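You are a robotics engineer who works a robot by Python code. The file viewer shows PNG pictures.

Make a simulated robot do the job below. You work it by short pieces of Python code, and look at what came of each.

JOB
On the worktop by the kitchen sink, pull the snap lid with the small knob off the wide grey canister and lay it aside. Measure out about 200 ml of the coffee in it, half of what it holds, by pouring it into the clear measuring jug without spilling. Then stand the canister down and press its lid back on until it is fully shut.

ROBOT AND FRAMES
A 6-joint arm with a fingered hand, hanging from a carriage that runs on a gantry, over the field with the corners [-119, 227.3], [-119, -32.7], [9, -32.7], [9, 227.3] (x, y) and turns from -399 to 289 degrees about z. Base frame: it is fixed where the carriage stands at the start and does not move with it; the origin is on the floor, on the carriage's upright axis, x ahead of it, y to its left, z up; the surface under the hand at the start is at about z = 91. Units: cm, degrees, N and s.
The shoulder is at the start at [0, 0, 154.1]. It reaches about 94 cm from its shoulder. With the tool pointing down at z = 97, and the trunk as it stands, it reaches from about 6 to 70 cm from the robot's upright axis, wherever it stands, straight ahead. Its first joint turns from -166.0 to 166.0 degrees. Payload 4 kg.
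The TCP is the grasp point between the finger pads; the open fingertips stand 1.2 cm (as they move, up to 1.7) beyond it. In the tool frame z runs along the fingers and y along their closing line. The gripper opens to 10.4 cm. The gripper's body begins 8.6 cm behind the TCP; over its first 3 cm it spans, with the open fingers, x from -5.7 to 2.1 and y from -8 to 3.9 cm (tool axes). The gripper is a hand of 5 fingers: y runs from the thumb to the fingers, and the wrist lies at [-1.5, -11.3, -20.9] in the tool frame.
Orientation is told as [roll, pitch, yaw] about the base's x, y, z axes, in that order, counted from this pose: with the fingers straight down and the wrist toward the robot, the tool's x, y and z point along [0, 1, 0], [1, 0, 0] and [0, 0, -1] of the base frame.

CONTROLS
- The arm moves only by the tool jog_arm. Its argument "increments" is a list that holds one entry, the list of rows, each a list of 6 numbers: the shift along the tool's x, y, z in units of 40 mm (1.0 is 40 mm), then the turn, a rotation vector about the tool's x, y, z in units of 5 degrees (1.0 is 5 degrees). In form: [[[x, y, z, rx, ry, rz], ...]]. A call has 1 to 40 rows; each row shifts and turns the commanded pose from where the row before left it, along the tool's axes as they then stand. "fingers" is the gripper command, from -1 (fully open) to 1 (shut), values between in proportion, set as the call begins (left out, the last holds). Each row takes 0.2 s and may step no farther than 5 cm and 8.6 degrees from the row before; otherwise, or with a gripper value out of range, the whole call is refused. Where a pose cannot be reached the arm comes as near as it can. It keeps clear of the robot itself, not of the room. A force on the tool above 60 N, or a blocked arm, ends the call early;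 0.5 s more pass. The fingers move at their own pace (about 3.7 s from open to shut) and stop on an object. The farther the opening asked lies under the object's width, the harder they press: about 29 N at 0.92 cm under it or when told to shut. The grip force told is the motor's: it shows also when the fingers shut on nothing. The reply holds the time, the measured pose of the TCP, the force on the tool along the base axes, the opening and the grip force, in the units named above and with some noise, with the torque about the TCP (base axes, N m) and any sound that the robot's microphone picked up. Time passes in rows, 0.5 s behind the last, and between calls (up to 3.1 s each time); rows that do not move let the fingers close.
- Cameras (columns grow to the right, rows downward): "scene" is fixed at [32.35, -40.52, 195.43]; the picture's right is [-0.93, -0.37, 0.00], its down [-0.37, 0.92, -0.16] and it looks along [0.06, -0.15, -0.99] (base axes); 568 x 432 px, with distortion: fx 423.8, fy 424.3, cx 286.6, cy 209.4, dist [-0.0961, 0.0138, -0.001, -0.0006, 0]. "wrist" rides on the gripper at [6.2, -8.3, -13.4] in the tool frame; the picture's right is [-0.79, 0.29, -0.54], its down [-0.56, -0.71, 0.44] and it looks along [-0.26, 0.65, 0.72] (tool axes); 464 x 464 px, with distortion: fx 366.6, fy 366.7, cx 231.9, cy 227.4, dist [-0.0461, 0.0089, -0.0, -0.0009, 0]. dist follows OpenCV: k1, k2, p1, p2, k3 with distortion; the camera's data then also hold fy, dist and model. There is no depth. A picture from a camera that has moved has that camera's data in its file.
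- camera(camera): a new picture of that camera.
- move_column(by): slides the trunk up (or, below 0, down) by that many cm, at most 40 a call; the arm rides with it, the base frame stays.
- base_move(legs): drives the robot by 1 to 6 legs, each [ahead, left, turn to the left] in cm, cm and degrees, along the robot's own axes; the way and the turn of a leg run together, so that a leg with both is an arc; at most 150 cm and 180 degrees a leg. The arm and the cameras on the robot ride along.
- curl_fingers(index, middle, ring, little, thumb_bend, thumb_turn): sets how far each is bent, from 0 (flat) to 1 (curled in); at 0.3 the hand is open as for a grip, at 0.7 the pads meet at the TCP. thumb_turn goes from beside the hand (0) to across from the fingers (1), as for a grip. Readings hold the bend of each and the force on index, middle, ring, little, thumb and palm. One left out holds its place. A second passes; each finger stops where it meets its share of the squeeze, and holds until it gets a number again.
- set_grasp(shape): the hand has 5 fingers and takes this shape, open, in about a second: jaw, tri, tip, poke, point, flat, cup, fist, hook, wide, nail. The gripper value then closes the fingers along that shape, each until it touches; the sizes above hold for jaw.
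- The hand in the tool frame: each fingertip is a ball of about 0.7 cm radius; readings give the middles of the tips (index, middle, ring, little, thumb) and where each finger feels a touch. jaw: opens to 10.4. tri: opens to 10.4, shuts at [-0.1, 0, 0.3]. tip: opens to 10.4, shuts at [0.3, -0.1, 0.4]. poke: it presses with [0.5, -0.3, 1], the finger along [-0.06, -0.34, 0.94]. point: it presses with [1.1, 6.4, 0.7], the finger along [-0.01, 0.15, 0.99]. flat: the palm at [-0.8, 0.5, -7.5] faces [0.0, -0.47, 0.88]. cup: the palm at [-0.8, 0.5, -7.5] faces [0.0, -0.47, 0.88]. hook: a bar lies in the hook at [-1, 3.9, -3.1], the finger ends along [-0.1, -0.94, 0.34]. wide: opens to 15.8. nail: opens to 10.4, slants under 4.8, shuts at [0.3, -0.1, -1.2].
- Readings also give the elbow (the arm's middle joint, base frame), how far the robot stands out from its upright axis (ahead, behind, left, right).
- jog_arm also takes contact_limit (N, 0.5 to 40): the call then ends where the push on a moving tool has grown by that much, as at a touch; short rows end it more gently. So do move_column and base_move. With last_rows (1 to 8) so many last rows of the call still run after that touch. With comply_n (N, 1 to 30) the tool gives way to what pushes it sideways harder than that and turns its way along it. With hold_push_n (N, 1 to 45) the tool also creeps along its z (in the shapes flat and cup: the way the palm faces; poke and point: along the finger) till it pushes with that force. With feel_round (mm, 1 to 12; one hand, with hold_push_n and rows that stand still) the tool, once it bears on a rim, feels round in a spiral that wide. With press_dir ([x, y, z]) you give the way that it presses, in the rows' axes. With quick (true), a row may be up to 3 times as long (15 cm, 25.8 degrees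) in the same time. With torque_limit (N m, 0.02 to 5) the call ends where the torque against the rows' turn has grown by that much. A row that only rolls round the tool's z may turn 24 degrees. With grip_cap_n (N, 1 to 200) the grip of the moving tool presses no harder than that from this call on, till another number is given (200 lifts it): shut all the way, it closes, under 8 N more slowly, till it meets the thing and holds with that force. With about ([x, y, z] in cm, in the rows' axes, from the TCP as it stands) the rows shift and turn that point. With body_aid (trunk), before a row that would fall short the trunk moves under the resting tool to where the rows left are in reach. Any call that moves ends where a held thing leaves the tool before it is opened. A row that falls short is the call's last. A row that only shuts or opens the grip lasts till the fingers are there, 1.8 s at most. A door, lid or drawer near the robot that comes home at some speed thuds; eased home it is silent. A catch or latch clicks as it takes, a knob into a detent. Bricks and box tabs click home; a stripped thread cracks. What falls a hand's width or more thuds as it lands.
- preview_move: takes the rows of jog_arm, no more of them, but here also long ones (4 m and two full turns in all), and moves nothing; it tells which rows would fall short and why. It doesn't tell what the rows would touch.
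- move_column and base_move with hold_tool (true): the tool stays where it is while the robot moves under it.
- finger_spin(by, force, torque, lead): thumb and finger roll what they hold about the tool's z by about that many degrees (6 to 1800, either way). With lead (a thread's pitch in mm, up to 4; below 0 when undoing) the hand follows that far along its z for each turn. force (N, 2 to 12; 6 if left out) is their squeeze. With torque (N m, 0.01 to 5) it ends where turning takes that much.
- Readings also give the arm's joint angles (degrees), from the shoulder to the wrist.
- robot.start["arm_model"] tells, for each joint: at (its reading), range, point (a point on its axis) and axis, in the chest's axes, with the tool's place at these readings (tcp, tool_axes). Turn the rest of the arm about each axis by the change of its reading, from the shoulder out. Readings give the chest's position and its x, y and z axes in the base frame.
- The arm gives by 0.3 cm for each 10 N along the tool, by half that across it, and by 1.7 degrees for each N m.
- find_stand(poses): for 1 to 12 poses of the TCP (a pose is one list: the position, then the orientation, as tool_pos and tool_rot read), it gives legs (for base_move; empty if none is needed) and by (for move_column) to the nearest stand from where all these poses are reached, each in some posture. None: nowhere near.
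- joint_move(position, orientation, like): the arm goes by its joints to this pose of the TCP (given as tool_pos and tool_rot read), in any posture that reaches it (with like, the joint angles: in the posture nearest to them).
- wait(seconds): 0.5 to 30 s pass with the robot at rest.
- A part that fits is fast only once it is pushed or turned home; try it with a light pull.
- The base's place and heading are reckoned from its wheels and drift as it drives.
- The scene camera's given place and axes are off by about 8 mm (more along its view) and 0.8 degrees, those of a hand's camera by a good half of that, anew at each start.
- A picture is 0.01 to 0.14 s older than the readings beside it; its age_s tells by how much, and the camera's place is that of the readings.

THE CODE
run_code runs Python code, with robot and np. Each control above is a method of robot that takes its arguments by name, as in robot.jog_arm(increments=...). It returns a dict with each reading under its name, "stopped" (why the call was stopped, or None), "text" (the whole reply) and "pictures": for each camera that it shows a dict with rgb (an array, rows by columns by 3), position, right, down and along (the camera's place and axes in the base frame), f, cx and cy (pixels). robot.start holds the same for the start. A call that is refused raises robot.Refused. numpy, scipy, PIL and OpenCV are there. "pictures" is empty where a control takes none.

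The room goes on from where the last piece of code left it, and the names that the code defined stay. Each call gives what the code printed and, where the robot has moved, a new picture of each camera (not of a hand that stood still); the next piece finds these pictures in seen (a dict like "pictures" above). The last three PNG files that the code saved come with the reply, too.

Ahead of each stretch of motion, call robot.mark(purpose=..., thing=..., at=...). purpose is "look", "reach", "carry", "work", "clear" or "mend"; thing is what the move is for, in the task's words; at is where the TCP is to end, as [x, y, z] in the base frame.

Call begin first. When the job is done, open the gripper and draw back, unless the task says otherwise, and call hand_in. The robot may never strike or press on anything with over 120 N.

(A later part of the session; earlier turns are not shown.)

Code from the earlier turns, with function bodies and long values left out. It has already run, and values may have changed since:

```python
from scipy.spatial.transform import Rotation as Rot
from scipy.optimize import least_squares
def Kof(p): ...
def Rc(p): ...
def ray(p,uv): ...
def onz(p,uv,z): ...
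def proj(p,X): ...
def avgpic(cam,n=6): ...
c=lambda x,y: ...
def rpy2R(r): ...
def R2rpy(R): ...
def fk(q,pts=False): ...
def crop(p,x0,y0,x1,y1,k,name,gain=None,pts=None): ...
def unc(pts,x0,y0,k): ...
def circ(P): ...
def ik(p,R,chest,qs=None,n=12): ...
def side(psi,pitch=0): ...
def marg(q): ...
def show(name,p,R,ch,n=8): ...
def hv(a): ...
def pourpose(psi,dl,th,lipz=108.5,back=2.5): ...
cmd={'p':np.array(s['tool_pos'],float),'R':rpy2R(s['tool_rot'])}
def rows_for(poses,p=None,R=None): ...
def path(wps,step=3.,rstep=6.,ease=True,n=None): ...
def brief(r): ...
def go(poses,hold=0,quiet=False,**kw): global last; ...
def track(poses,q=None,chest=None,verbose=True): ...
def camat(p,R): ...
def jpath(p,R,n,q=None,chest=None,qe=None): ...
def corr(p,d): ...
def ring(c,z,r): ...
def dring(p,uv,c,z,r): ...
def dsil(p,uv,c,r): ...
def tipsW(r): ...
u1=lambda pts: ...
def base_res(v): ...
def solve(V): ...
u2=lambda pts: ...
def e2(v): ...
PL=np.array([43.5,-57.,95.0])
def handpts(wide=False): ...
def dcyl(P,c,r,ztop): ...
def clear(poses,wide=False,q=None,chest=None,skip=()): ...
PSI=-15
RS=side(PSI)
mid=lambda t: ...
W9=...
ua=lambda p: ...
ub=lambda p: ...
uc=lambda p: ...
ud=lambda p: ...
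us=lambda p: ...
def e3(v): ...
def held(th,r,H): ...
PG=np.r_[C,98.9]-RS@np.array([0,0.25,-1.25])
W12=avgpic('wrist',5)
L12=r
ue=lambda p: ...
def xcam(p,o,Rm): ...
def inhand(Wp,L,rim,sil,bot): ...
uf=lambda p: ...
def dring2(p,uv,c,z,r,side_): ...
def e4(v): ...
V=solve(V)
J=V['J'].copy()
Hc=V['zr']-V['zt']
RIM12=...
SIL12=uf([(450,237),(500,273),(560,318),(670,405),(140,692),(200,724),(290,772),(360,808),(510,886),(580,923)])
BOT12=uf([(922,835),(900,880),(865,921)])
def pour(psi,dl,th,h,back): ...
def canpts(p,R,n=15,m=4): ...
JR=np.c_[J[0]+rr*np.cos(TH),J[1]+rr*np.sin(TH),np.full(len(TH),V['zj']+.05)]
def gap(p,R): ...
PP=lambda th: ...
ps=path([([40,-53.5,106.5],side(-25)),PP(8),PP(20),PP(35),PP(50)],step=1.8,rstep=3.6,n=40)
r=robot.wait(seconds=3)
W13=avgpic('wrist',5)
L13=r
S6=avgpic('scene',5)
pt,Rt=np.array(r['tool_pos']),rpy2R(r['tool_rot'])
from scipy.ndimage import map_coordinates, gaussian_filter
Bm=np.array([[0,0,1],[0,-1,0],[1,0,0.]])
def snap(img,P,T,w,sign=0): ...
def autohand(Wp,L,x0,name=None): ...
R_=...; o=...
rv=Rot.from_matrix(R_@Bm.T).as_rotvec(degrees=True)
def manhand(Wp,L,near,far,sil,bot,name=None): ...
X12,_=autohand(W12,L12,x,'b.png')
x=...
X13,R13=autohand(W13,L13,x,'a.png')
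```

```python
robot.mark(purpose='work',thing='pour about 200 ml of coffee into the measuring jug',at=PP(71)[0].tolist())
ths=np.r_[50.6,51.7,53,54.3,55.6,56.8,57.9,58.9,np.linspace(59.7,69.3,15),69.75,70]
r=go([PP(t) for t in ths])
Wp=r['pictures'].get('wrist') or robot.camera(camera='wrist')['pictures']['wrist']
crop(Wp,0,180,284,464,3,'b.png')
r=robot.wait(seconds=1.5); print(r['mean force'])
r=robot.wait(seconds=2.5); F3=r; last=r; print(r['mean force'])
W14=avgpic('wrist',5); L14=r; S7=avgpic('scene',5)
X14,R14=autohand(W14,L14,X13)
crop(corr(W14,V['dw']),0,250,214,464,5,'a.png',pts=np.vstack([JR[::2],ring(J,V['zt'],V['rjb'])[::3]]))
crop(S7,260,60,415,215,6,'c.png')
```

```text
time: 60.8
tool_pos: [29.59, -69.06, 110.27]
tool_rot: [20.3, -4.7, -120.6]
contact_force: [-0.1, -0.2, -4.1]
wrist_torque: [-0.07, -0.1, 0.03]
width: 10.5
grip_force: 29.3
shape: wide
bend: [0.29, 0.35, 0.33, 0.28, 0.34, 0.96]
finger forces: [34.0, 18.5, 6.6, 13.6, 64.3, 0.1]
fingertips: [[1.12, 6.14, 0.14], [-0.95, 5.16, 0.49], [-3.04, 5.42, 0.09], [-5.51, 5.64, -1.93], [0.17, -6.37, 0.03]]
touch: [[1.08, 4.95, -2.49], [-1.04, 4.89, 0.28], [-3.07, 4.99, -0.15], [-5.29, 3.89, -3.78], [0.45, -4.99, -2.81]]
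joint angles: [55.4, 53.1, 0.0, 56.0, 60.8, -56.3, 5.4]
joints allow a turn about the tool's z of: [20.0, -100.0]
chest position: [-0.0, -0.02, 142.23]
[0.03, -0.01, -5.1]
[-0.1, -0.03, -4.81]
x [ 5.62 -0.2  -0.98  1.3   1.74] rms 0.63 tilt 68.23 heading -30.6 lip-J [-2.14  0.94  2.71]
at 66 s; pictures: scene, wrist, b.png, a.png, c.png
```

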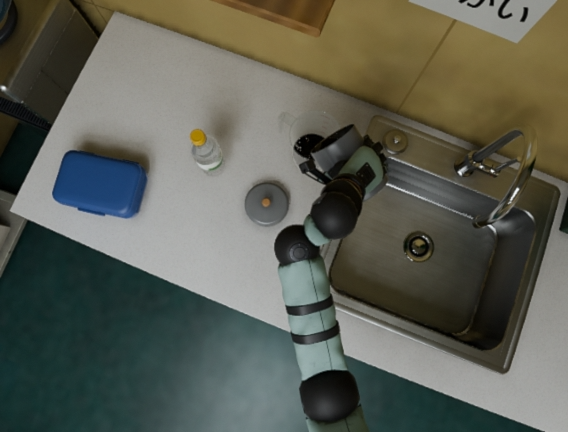

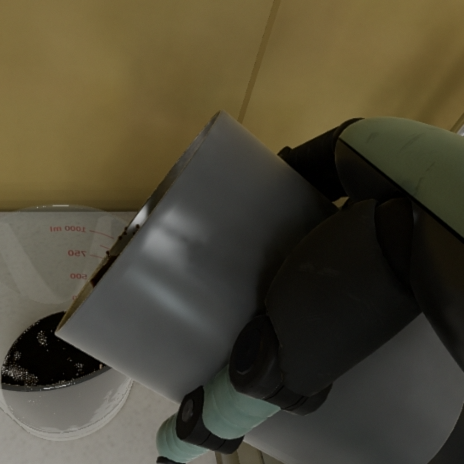

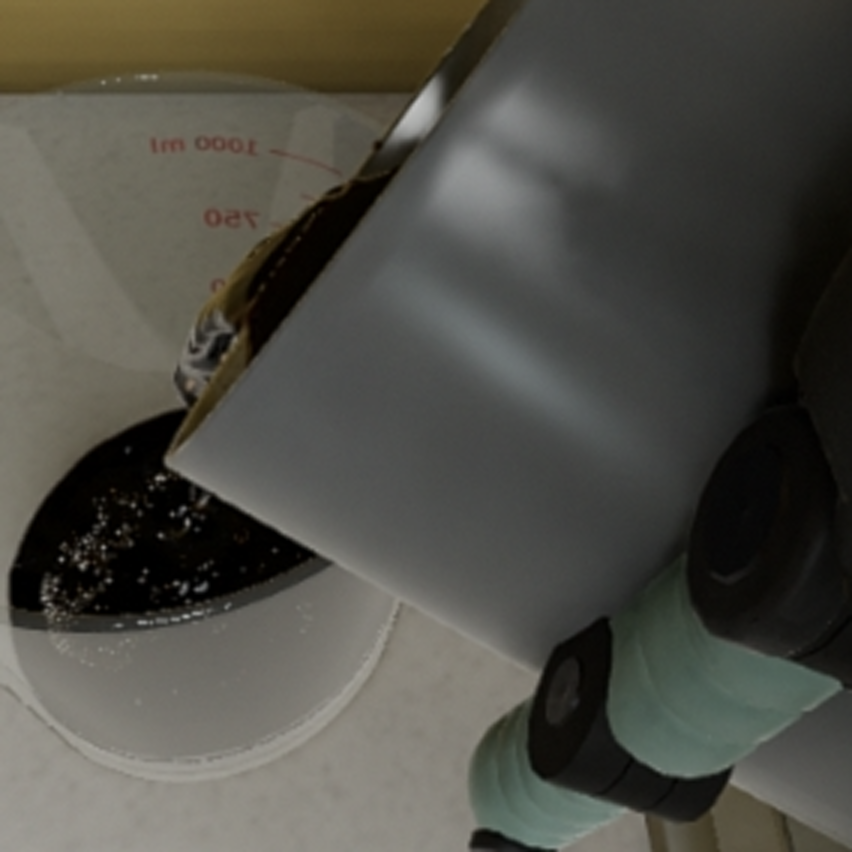

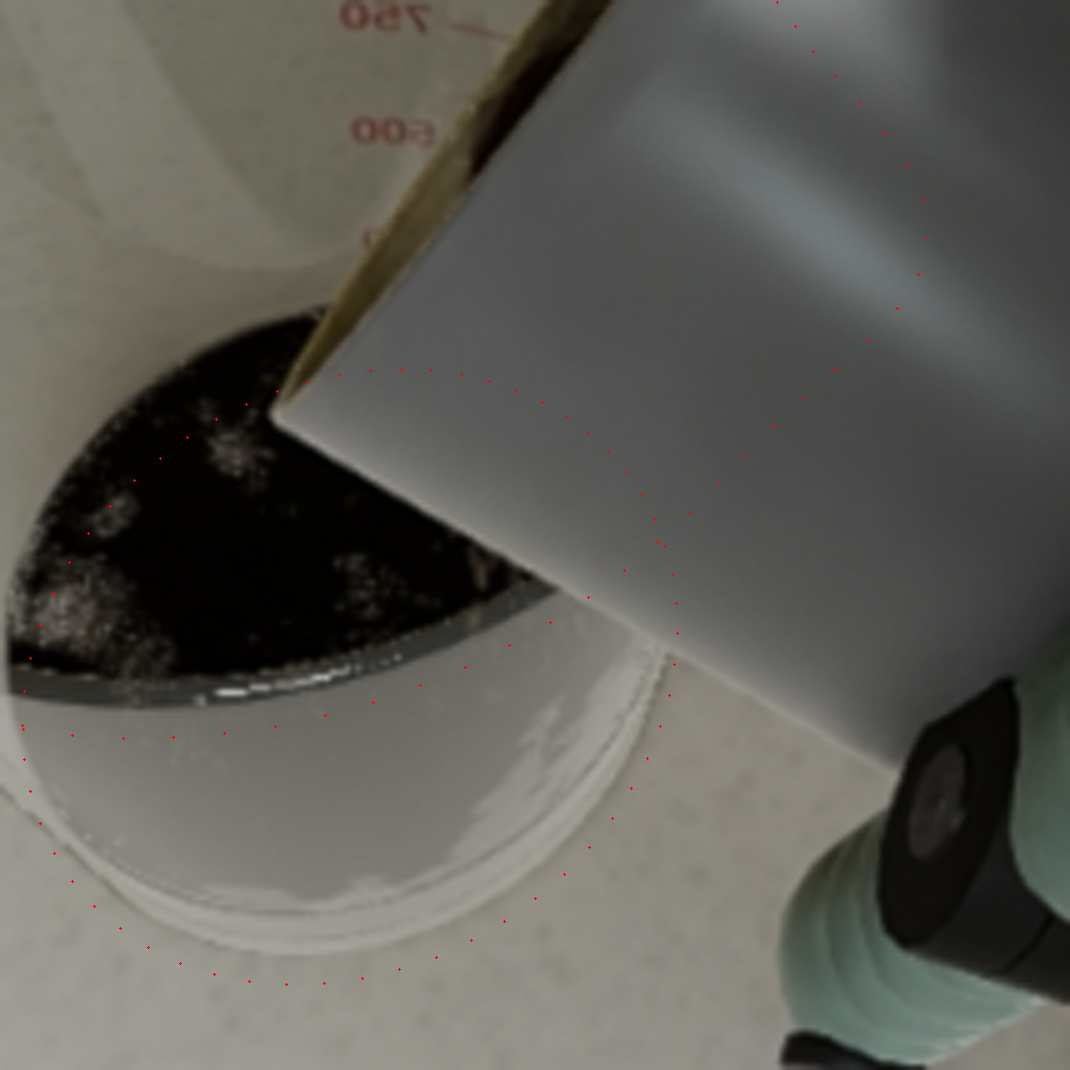

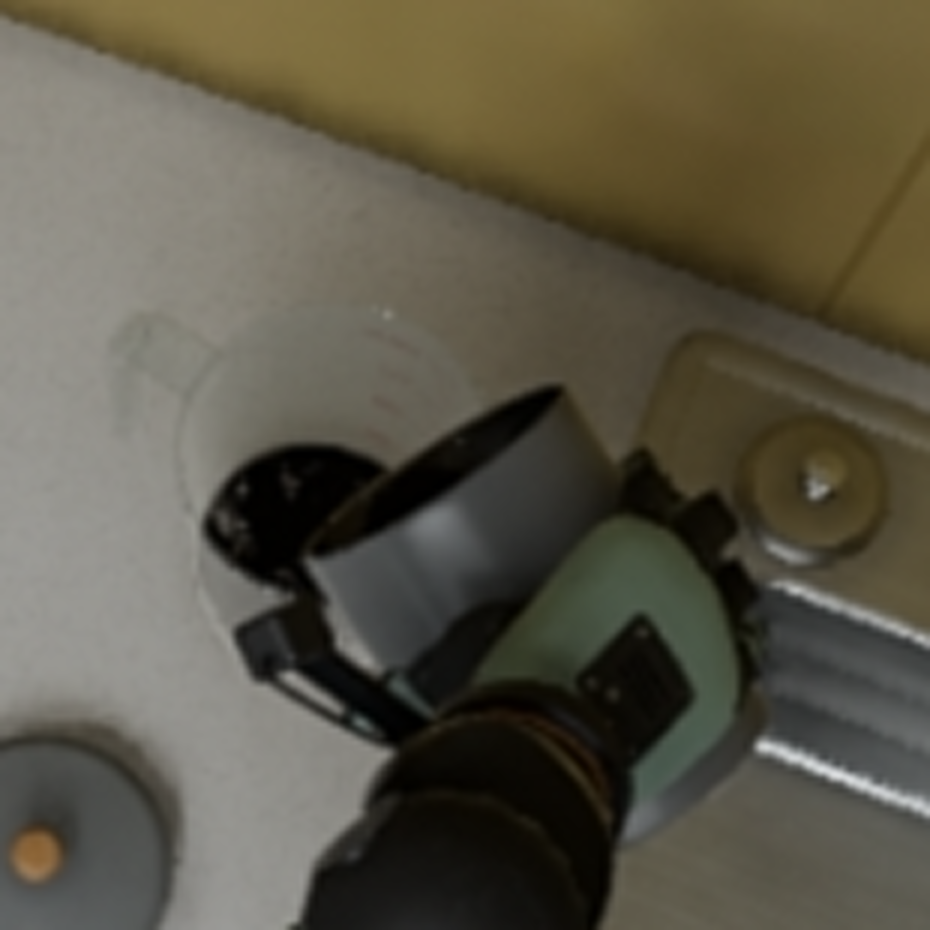

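```python
def oncone(p,uv,Jc,dr=0,far=True):
    d=ray(p,uv); o=p['position']; k=(V['rj']+.08-V['rjb'])/(V['zj']-V['zt']); r0=V['rjb']+dr+k*(o[2]-V['zt']); out=[]
    for e in d:
        v=o[:2]-Jc; a=e[0]**2+e[1]**2-(k*e[2])**2; b=2*(v@e[:2]-r0*k*e[2]); c_=v@v-r0**2
        t=(-b+(1 if far else -1)*np.sqrt(max(b*b-4*a*c_,0)))/(2*a); out.append(o+t*e)
    return np.array(out)
w12=corr(W12,V['dw']); print('texts from the side',oncone(w12,uf([(853,85),(816,48),(887,57),(852,16),(911,74)]),J))
ug=lambda p:unc(p,0,250,5)
w14=corr(W14,V['dw'])
rimp=np.vstack([ug([(20,682),(110,692),(230,692),(320,680),(400,655),(530,595)]),unc([(105,81),(147,77),(230,79),(290,92)],0,180,3)])
basep=ug([(80,865),(150,918),(240,950),(310,956),(420,935),(520,880),(600,800),(655,700)])
o=least_squares(lambda x:np.r_[dring(w14,rimp,x[:2],V['zj']+x[2],V['rj']),dring(w14,basep,x[:2],V['zt']+x[2]+.1,V['rjb'])],np.r_[J,0]); print(o.x,o.fun.round(1)); Jl=o.x
print('texts',oncone(w14,ug([(355,16),(365,130),(374,241)]),Jl[:2]))
print('edge',oncone(w14,ug([(315,316),(260,330),(200,358),(150,392),(100,437),(60,487)]),Jl[:2],-.2))
print('stream',onz(w14,ug([(482,580)]),93.1)[0,:2]-Jl[:2])
crop(W14,10,260,110,360,10,'a.png',gain=(0,140))
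```

```text
texts from the side [[ 37.6  -78.38  94.89]
 [ 37.63 -78.57  97.9 ]
 [ 35.62 -77.89  94.81]
 [ 35.5  -78.03  97.81]
 [ 35.38 -77.65  93.21]]
[ 37.88 -73.5   -0.22] [ 0.1 -0.1  0.6  1.2  0.8  0.6  0.9  0.4  0.2 -0.3  0.1 -0.8 -0.8 -0.6
 -0.4 -0.7 -0.9 -0.5]
texts [[ 37.54 -79.11 100.59]
 [ 37.56 -78.94  97.82]
 [ 37.59 -78.75  94.74]]
edge [[ 38.65 -78.39  92.97]
 [ 39.52 -78.17  93.03]
 [ 40.44 -77.74  93.02]
 [ 41.16 -77.2   92.99]
 [ 41.84 -76.47  93.01]
 [ 42.34 -75.66  93.03]]
stream [-1.9   0.26]
at 66 s; pictures: a.png
```

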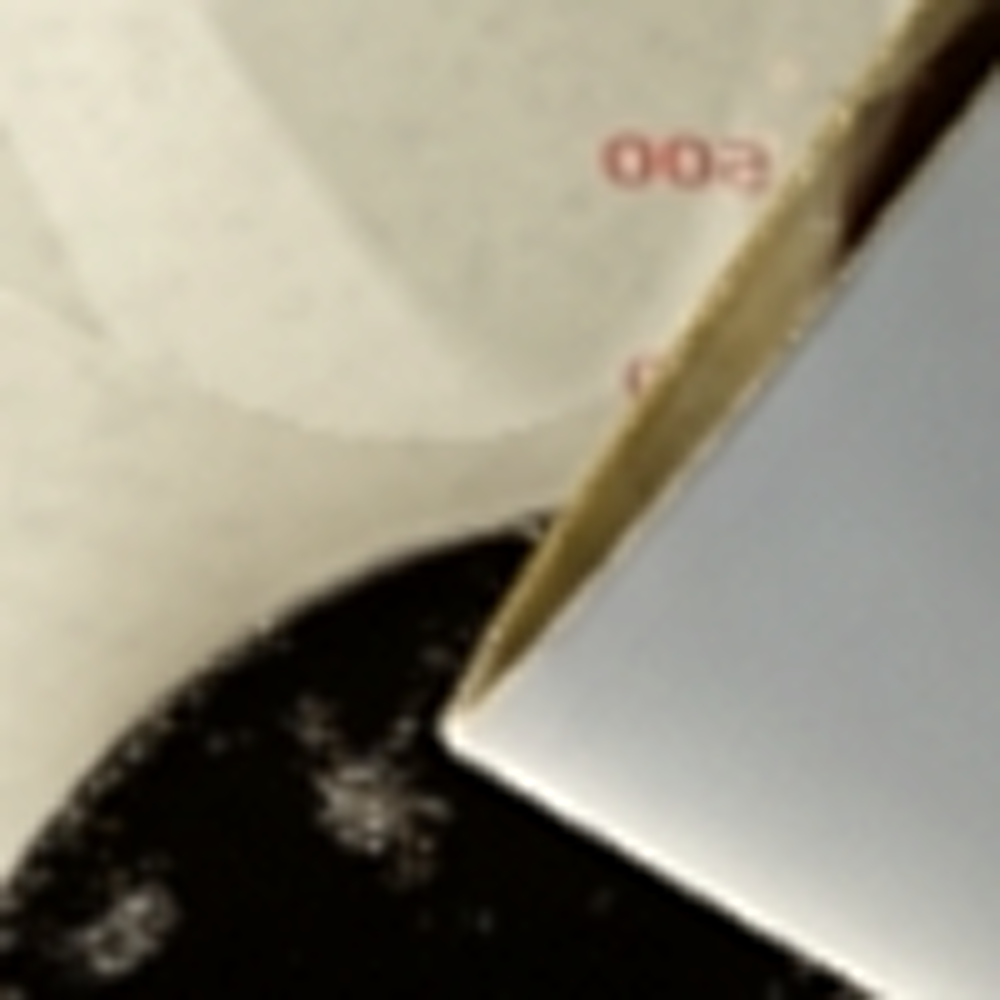

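```python
r=go([PP(t) for t in (70.4,71.1,71.9,72.7,73.5,74.2,74.6,74.8)],quiet=True)
r=robot.wait(seconds=1.5); print(r['mean force'])
r=robot.wait(seconds=2.5); F4=r; last=r; brief(r)
W15=avgpic('wrist',4); L15=r; S8=avgpic('scene',3)
X15,R15=autohand(W15,L15,X14)
w15=corr(W15,V['dw'])
crop(w15,0,250,214,464,5,'a.png',pts=np.vstack([ring(Jl[:2],V['zj']+Jl[2],V['rj'])[::2],ring(Jl[:2],V['zt']+Jl[2]+.1,V['rjb'])[::3],ring(Jl[:2],94.05,5.02)[::3]]))
crop(w15,10,230,110,330,10,'b.png',gain=(0,140))
```

```text
[-0.06, -0.21, -3.97]
time: 74.8
tool_pos: [29.73, -69.1, 110.34]
tool_rot: [15.3, -4.8, -120.4]
contact_force: [0.4, 0.3, -4.5]
mean force: [-0.02, -0.07, -3.87]
wrist_torque: [-0.06, -0.1, -0.01]
width: 10.5
grip_force: 29.2
shape: wide
bend: [0.29, 0.35, 0.33, 0.28, 0.34, 0.96]
finger forces: [34.2, 18.4, 6.6, 14.2, 64.7, 0.0]
fingertips: [[1.12, 6.14, 0.14], [-0.95, 5.16, 0.49], [-3.04, 5.42, 0.09], [-5.52, 5.59, -1.87], [0.23, -6.41, -0.01]]
touch: [[1.09, 4.87, -2.48], [-1.01, 4.99, 0.28], [-3.06, 4.97, -0.13], [-5.3, 3.84, -3.81], [0.42, -4.99, -2.75]]
joint angles: [54.5, 57.9, 0.0, 47.5, 63.6, -54.6, 2.3]
chest position: [-0.0, -0.03, 142.23]
x [ 5.57 -0.07 -1.14  0.35  2.25] rms 0.69 tilt 74.23 heading -31.4 lip-J [-2.39  0.96  2.27]
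at 75 s; pictures: scene, wrist, a.png, b.png
```

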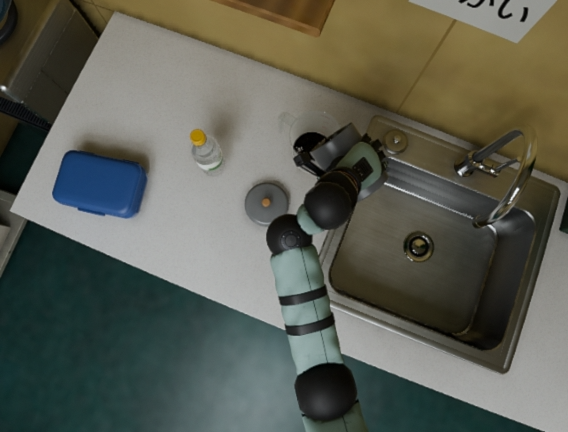

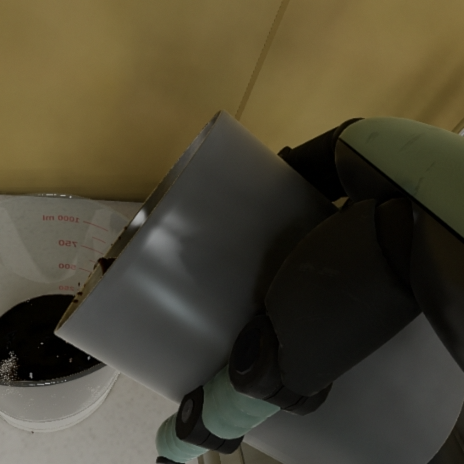

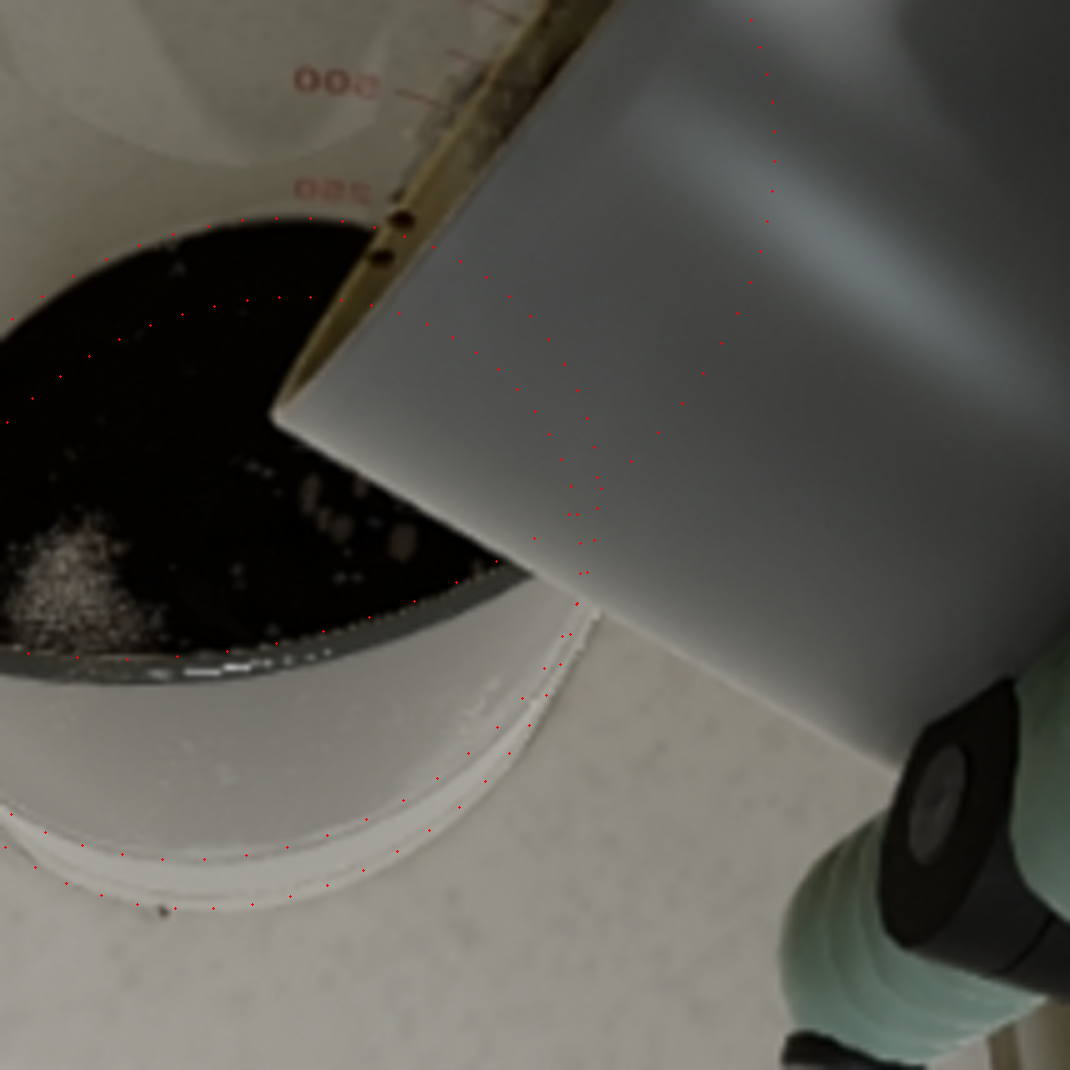

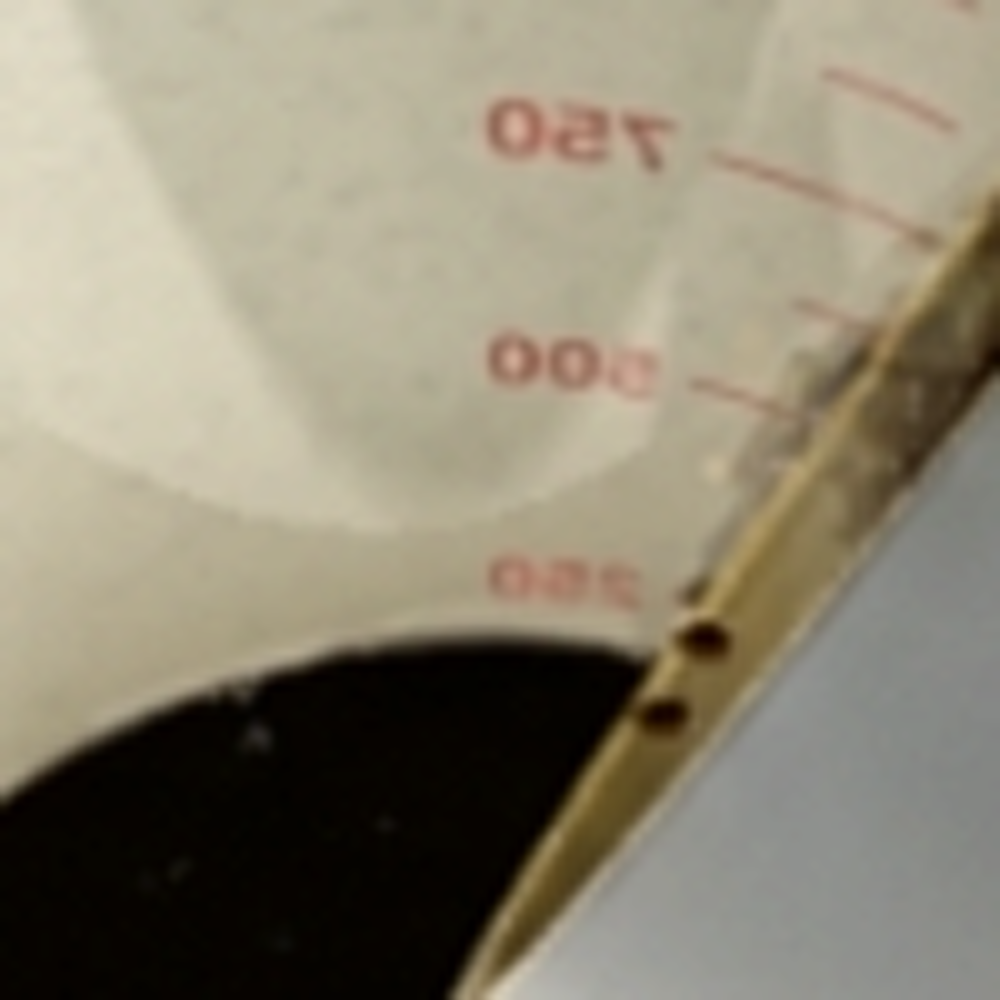

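```python
robot.mark(purpose='work',thing='tip the canister back to end the pour',at=PP(50)[0].tolist())
r=go([PP(t) for t in (73.8,71.5,68.5,65.5,62.5,59.5,57,55,53.8)],quiet=True)
print(r['stopped'],r['contact_force'])
robot.mark(purpose='carry',thing='stand the canister down in its place',at=PG.tolist())
ps=path([PP(46),PP(35),PP(20),PP(8),([40,-53.5,106.5],side(-25)),(PG+[-2,-1.8,5.3],side(-16.5)),(PG+[0,0,2],RS)],step=1.8,rstep=3.6,n=40)
clear(ps,skip=('can',)); print(min(gap(*x)[0] for x in ps), min(np.minimum(dcyl(canpts(*x),PL[:2],5.5,93.5),dcyl(canpts(*x),PL[:2],1.1,95.4)).min() for x in ps),np.abs(np.array(rows_for(ps))).max(0))
if not r['stopped']:
    r=go(ps)
    W16=avgpic('wrist',5); L16=r; S9=avgpic('scene',6)
    X16,R16=autohand(W16,L16,(X12+X13)/2,'a.png')
    crop(S9,230,90,400,260,6,'b.png')
```

```text
None [-0.6, 0.3, -4.2]
err 0.0 min [ 32.  10.  70.  -3. -58.  27.] max [73. 40. 86. 42.  6. 92.] dq 5.8
{'jug': (3.7, 22, 5), 'bottle': (10.6, 34, 2), 'lid': (4.0, 29, 2), 'top': (3.4, 39, 0), 'tap': (8.3, 14, 17)}
1.2 2.892352695372519 [0.21 0.6  0.23 0.22 0.78 0.07]
time: 86.1
tool_pos: [52.92, -42.03, 100.84]
tool_rot: [90.2, -0.1, -105.1]
contact_force: [-1.1, 0.4, -3.7]
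wrist_torque: [-0.03, 0.0, -0.02]
width: 10.5
grip_force: 29.5
shape: wide
bend: [0.29, 0.35, 0.33, 0.27, 0.34, 0.96]
finger forces: [33.7, 18.4, 6.3, 16.3, 66.3, 0.0]
fingertips: [[1.12, 6.14, 0.14], [-0.95, 5.16, 0.49], [-3.12, 5.39, 0.19], [-5.53, 5.72, -2.03], [0.17, -6.42, -0.01]]
touch: [[1.05, 4.9, -2.51], [-0.98, 4.79, 0.32], [-3.17, 5.04, -0.07], [-5.36, 4.03, -3.89], [0.28, -5.04, -2.79]]
joint angles: [32.2, 13.6, 0.0, 70.1, 20.0, 6.2, 92.2]
joints allow a turn about the tool's z of: [70.0, -50.0]
chest position: [-0.01, -0.04, 142.23]
x [ 5.68 -0.2  -1.15  1.26  1.32] rms 0.52 tilt 1.9 heading -155.1 lip-J [ 9.28 29.41  0.72]
at 86 s; pictures: scene, wrist, a.png, b.png
```

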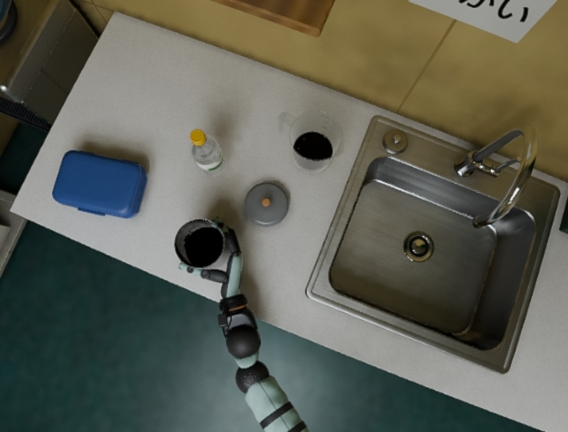

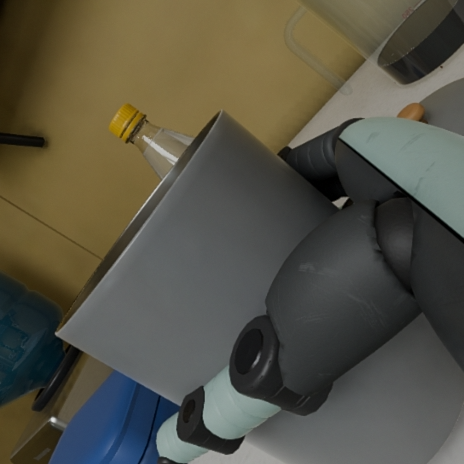

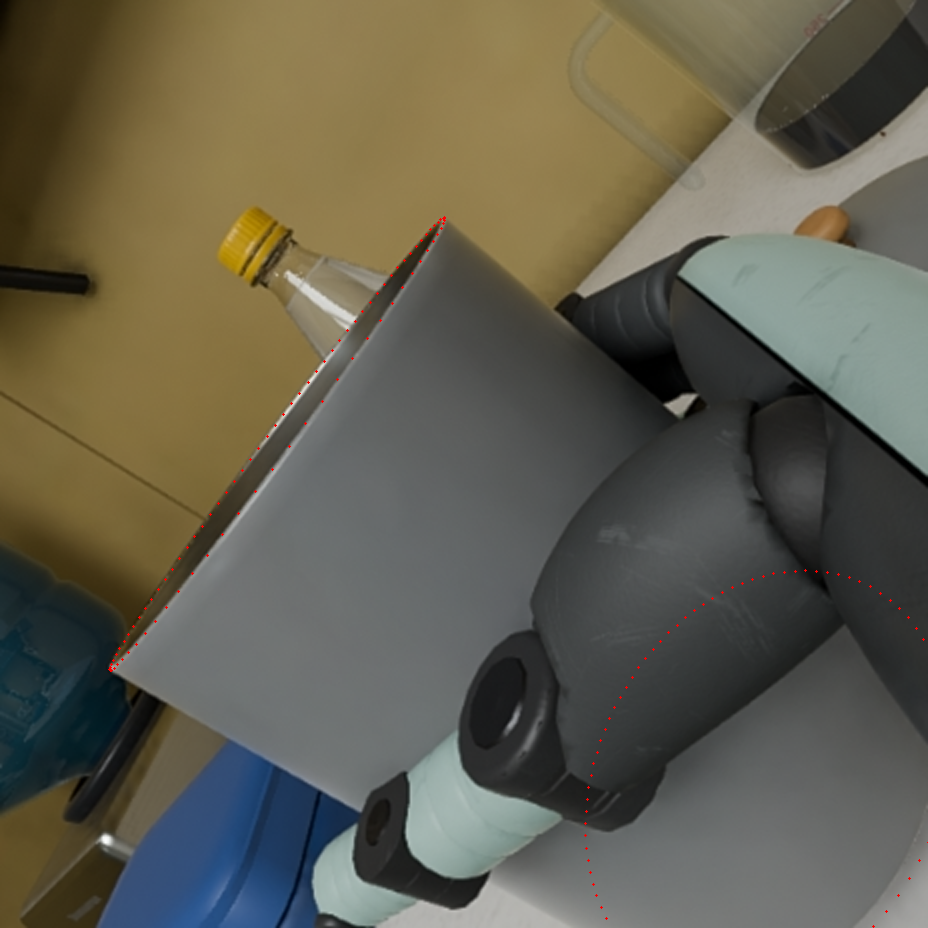

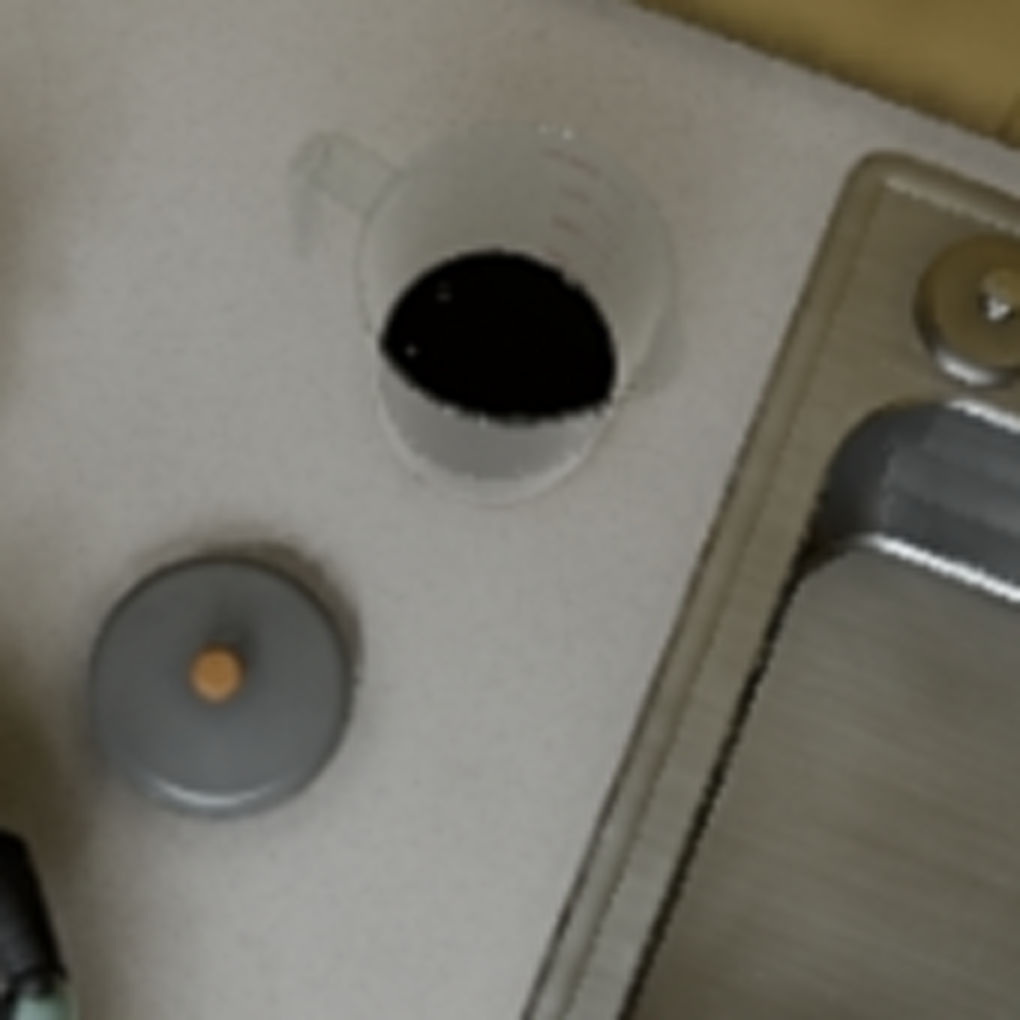

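```python
w16=corr(W16,V['dw'])
crop(w16,364,0,464,100,10,'a.png',gain=(0,170),pts=np.vstack([ring(J,94.88,5.25)[::2],ring(J,94.23,5.03)[::2],ring(J,V['zt'],V['rjb'])[::2]]))
```

```text
at 86 s; pictures: a.png
```

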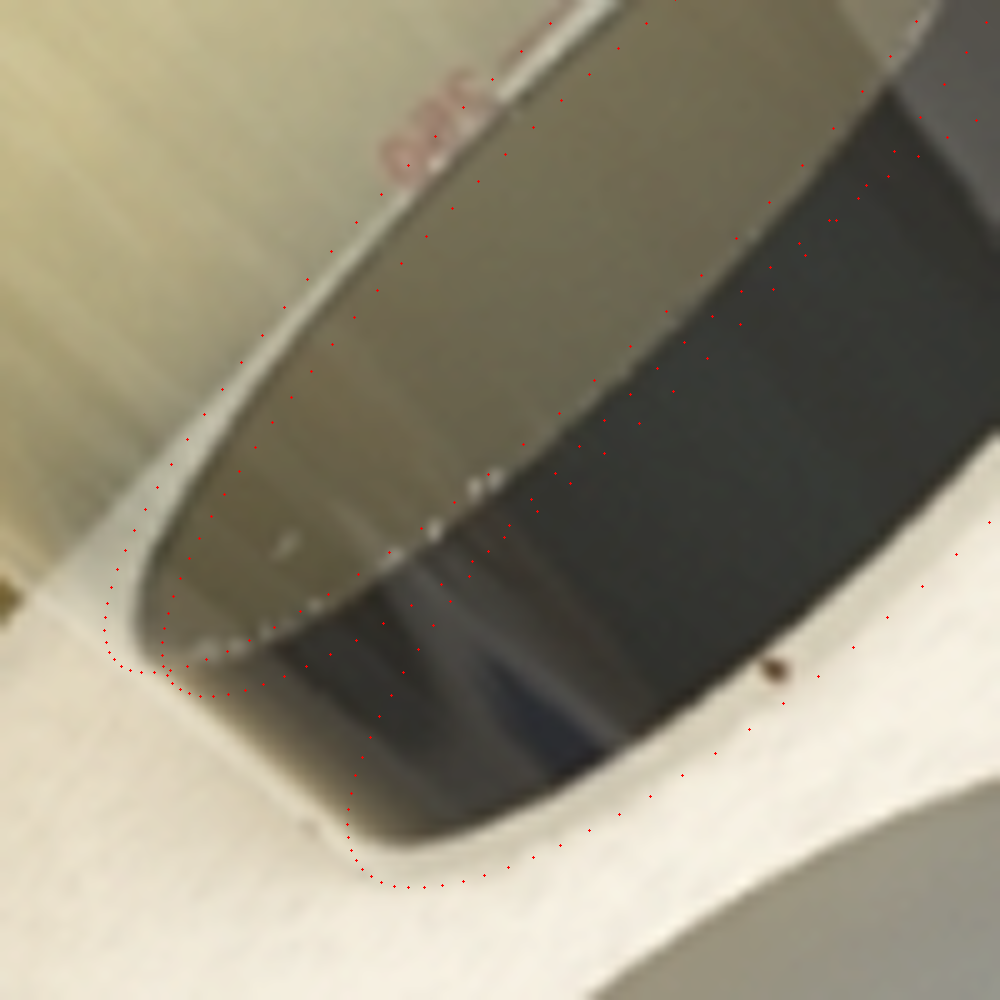

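```python
uh=lambda p:unc(p,364,0,10)
print('text',oncone(w16,uh([(437,125),(540,35)]),Jl[:2])[:,2],'far',oncone(w16,uh([(465,150),(560,58),(350,275)]),Jl[:2],-.2)[:,2],'near',oncone(w16,uh([(560,443),(700,312),(420,555)]),Jl[:2],-.2,False)[:,2],'floor',oncone(w16,uh([(725,675),(850,578),(600,763)]),Jl[:2],-.2,False)[:,2])
Rfix=Rot.from_rotvec(np.radians([0,X16[3]-X12[3],X16[4]-X12[4]])).as_matrix()
RS2=RS@Rfix.T
PD=PG+[-0.25,-0.1,-0.55]
robot.mark(purpose='carry',thing='stand the canister down in its place',at=PD.tolist())
ps=path([(PD+[0,0,1.2],RS2)],n=4,ease=False)+[(PD+[0,0,z],RS2) for z in (1.0,.8,.6,.4,.2,0)]
r=go(ps,contact_limit=4.5)
W17=avgpic('wrist',4); L17=r; X17,R17=autohand(W17,L17,X16)
```

```text
text [94.86 94.77] far [94.48 94.48 94.48] near [94.47 94.46 94.48] floor [91.59 91.53 91.57]
time: 88.6
tool_pos: [52.69, -42.18, 99.0]
tool_rot: [88.7, -1.4, -105.1]
contact_force: [0.0, 0.8, -1.0]
wrist_torque: [0.09, -0.12, 0.0]
width: 10.51
grip_force: 29.0
shape: wide
bend: [0.29, 0.35, 0.33, 0.3, 0.34, 0.96]
finger forces: [35.4, 18.6, 7.1, 7.9, 63.1, 0.0]
fingertips: [[1.12, 6.14, 0.14], [-0.95, 5.16, 0.49], [-3.07, 5.35, 0.14], [-5.47, 5.61, -1.85], [0.17, -6.42, -0.01]]
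touch: [[1.1, 4.91, -2.47], [-1.09, 4.85, 0.27], [-3.08, 4.93, -0.15], [-5.35, 4.02, -3.7], [0.31, -5.02, -2.85]]
joint angles: [32.7, 14.0, 0.0, 66.6, 19.6, 8.6, 91.2]
joints allow a turn about the tool's z of: [80.0, -50.0]
chest position: [0.01, -0.04, 142.22]
stopped in row 10: the force on the tool changed by as much as was asked; the commanded pose now lies on the row's line, as far along as the tool got
x [ 5.56 -0.18 -1.17  1.06  1.45] rms 0.4 tilt 0.25 heading -27.5 lip-J [18.52 29.11 -1.07]
at 89 s; pictures: scene, wrist
```

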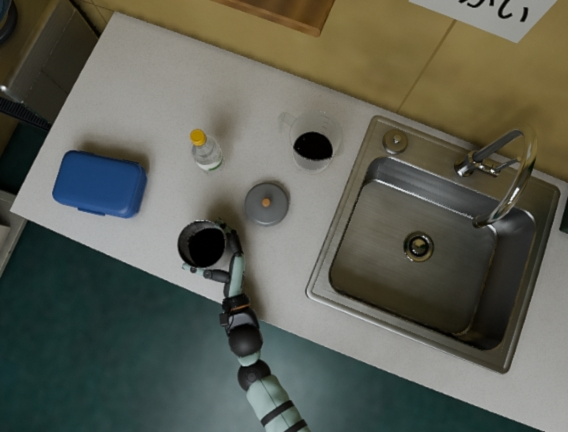

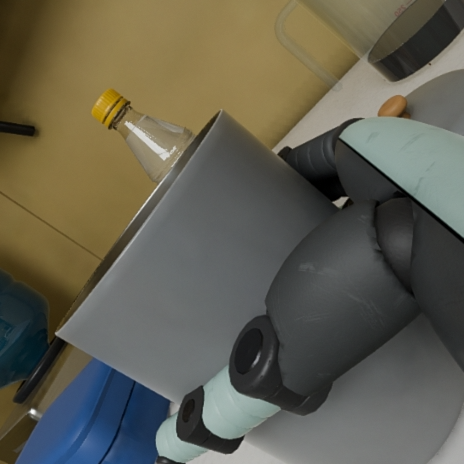

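```python
cmd['p']=np.array([PD[0],PD[1],98.97]); cmd['R']=RS2
PRE2=PG-9*hv(PSI)+[0,0,2.8]
robot.mark(purpose='clear',thing='the canister',at=PRE2.tolist())
r=go([],hold=1,fingers=-1,quiet=True); print(r['width'],r['contact_force'],r['finger forces'])
W18=avgpic('wrist',4); L18=r
if r['width']>13.5:
    r=go(path([(PG-3*hv(PSI)+[0,0,.6],RS),(PRE2,RS)],step=1.6))
    W19=avgpic('wrist',12); L19=r; S10=avgpic('scene',12)
    crop(W19,290,35,410,130,9,'a.png',gain=(0,170))
    crop(S10,165,205,245,285,12,'b.png',(0,110))
    crop(W19,40,215,250,425,5,'c.png')
```

```text
15.8 [-1.2, 0.1, 0.2] [0.0, 0.0, 0.1, 0.1, 0.0, 0.0]
time: 92.6
tool_pos: [44.28, -39.55, 101.65]
tool_rot: [90.2, 0.0, -105.2]
contact_force: [-0.6, 0.3, 0.2]
wrist_torque: [0.02, 0.03, -0.03]
width: 15.8
grip_force: 0.1
shape: wide
bend: [0.12, 0.14, 0.11, 0.0, 0.0, 0.96]
finger forces: [0.0, 0.1, 0.0, 0.0, 0.0, 0.0]
fingertips: [[1.38, 8.49, -1.76], [-1.05, 8.65, -1.64], [-3.37, 8.61, -1.87], [-5.97, 7.79, -3.96], [0.12, -8.49, -1.45]]
joint angles: [37.5, -0.4, 0.0, 89.0, 14.7, 1.5, 90.4]
joints allow a turn about the tool's z of: [70.0, -60.0]
chest position: [0.01, -0.05, 142.23]
at 93 s; pictures: scene, wrist, a.png, b.png, c.png
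```

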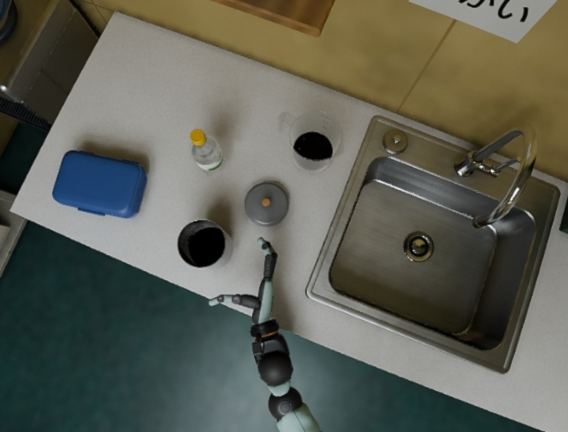

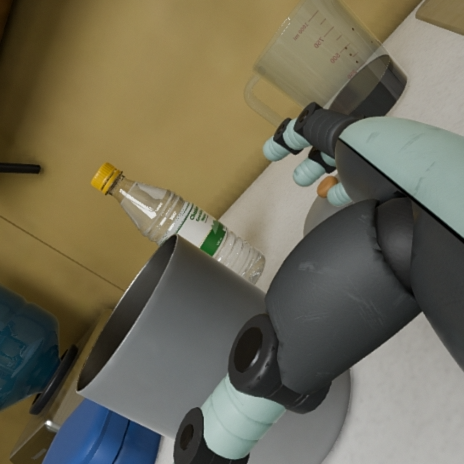

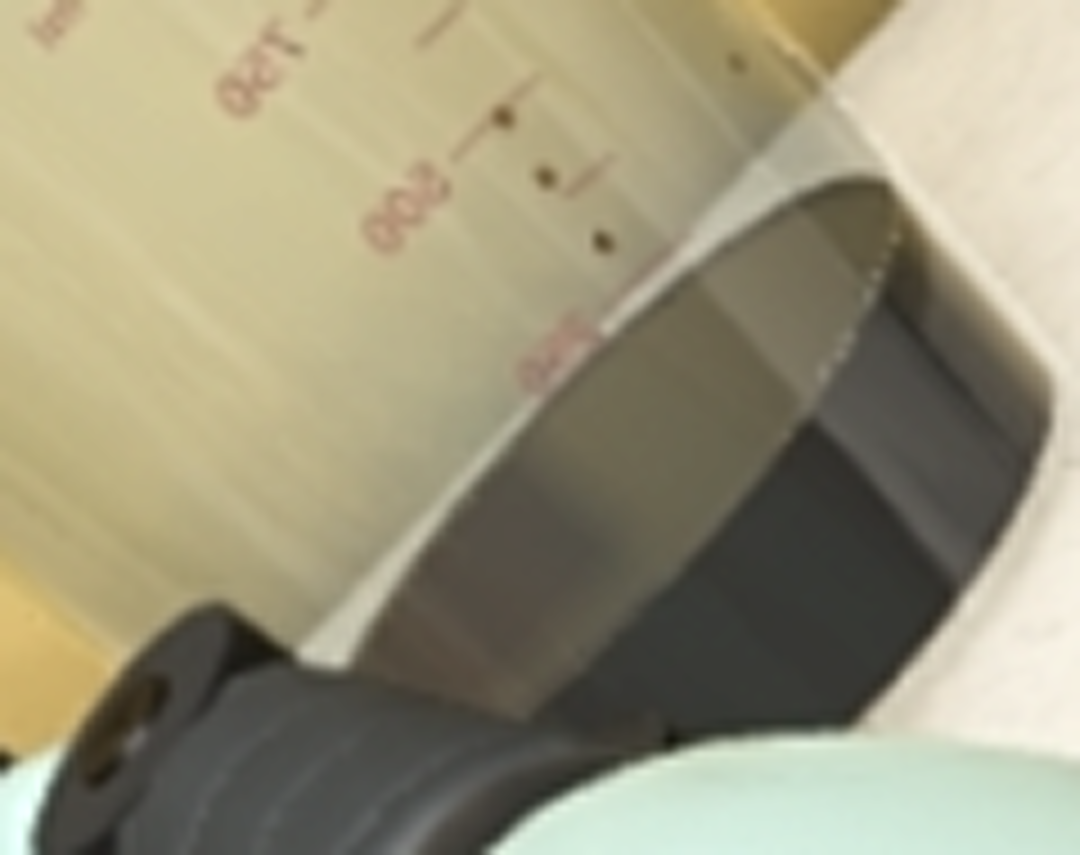

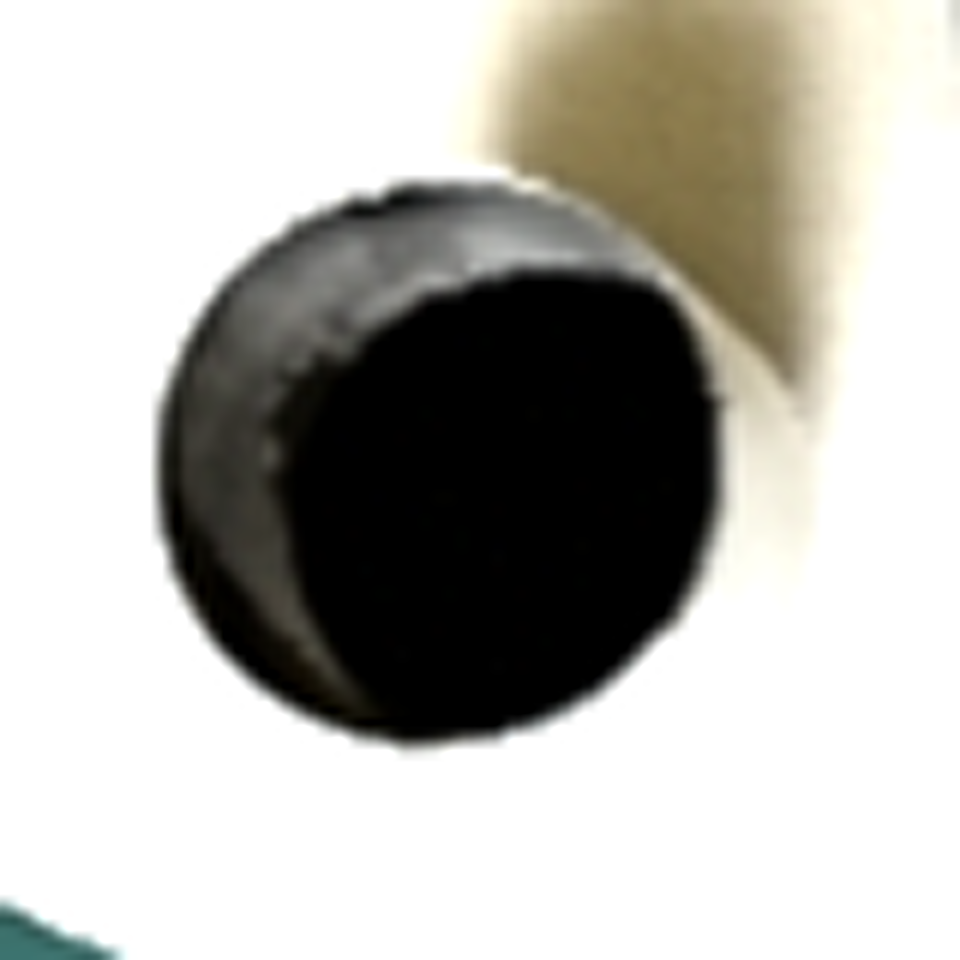

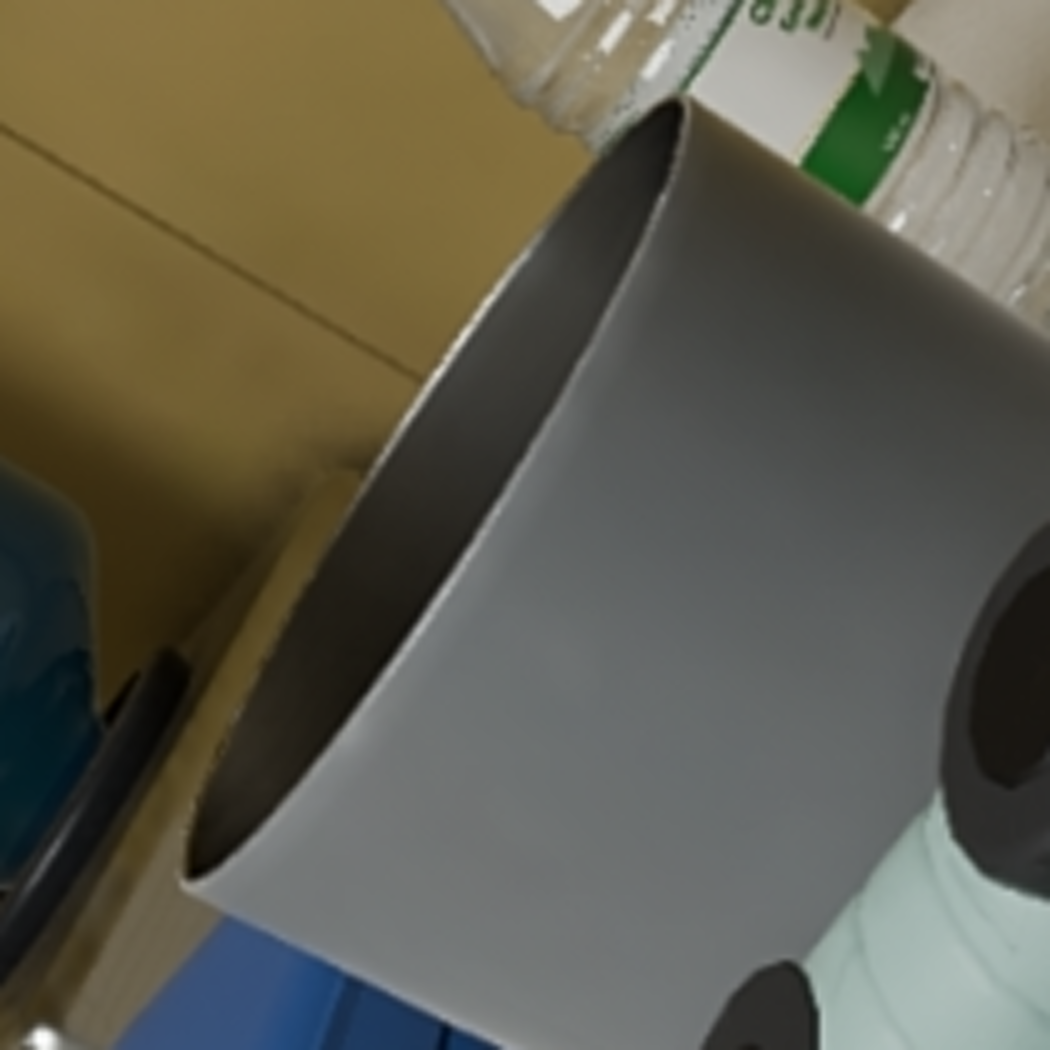

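```python
w19=corr(W19,V['dw']); ui=lambda p:unc(p,290,35,9); kk=(V['rj']+.08-V['rjb'])/(V['zj']-V['zt'])
img=W19['rgb'].astype(float)
def snapl(P,w=1.5): P=ui(P); return snap(img,P,np.gradient(P,axis=0),w)[0]
farp=snapl([(380,612),(430,538),(500,452),(570,375),(640,307),(720,243),(790,197),(850,176)]); nearp=snapl([(560,692),(620,635),(680,578),(740,510),(800,430)]); flo=snapl([(875,700),(930,635),(990,555),(1030,485),(1052,415)])
def f(x):
    return np.r_[dring(w19,np.vstack([farp,nearp]),x[:2],x[2],x[3]),dring(w19,flo,x[:2],x[4],x[3]-kk*(x[2]-x[4])),(x[:2]-[37.87,-73.3])/.1]
o=least_squares(f,[37.87,-73.3,94.4,5,91.5]); print(o.x,o.fun.round(1)); Jx=o.x
def prof(w,Jc,a0,a1,dr,zs):
    a=np.radians(np.linspace(a0,a1,15)); im=w['rgb'].astype(float); out=[]
    for z in zs:
        r_=V['rjb']+dr+kk*(z-V['zt']); U=proj(w,np.c_[Jc[0]+r_*np.cos(a),Jc[1]+r_*np.sin(a),np.full(15,z)])
        out.append([map_coordinates(im[...,k],[U[:,1],U[:,0]],order=1).mean() for k in range(3)])
    return np.array(out)
from scipy.signal import find_peaks
zs=np.arange(92.5,104,.02)
for nm,w in(('now',w19),('empty',corr(W9,V['dw']))):
    pr=prof(w,Jx[:2],-123,-113,0,zs); red=pr[:,0]/pr[:,1]; red=gaussian_filter(red,3)-gaussian_filter(red,25)
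    print(nm,zs[find_peaks(red,height=.012,distance=30)[0]])
crop(w19,335,45,385,85,20,'a.png',gain=(30,160))
```

```text
[ 37.86 -73.3   94.55   5.02  91.55] [-0.  -0.2 -0.2  0.1  0.1  0.2  0.1 -0.   0.  -0.3  0.1  0.1  0.1 -0.1
  0.   0.1  0.  -0.1 -0.1 -0. ]
now [ 94.86  96.38  97.82  99.24 100.62 101.96 103.24]
empty [ 93.28  94.9   96.42  97.9   99.32 100.7  102.02 103.32]
at 93 s; pictures: a.png
```

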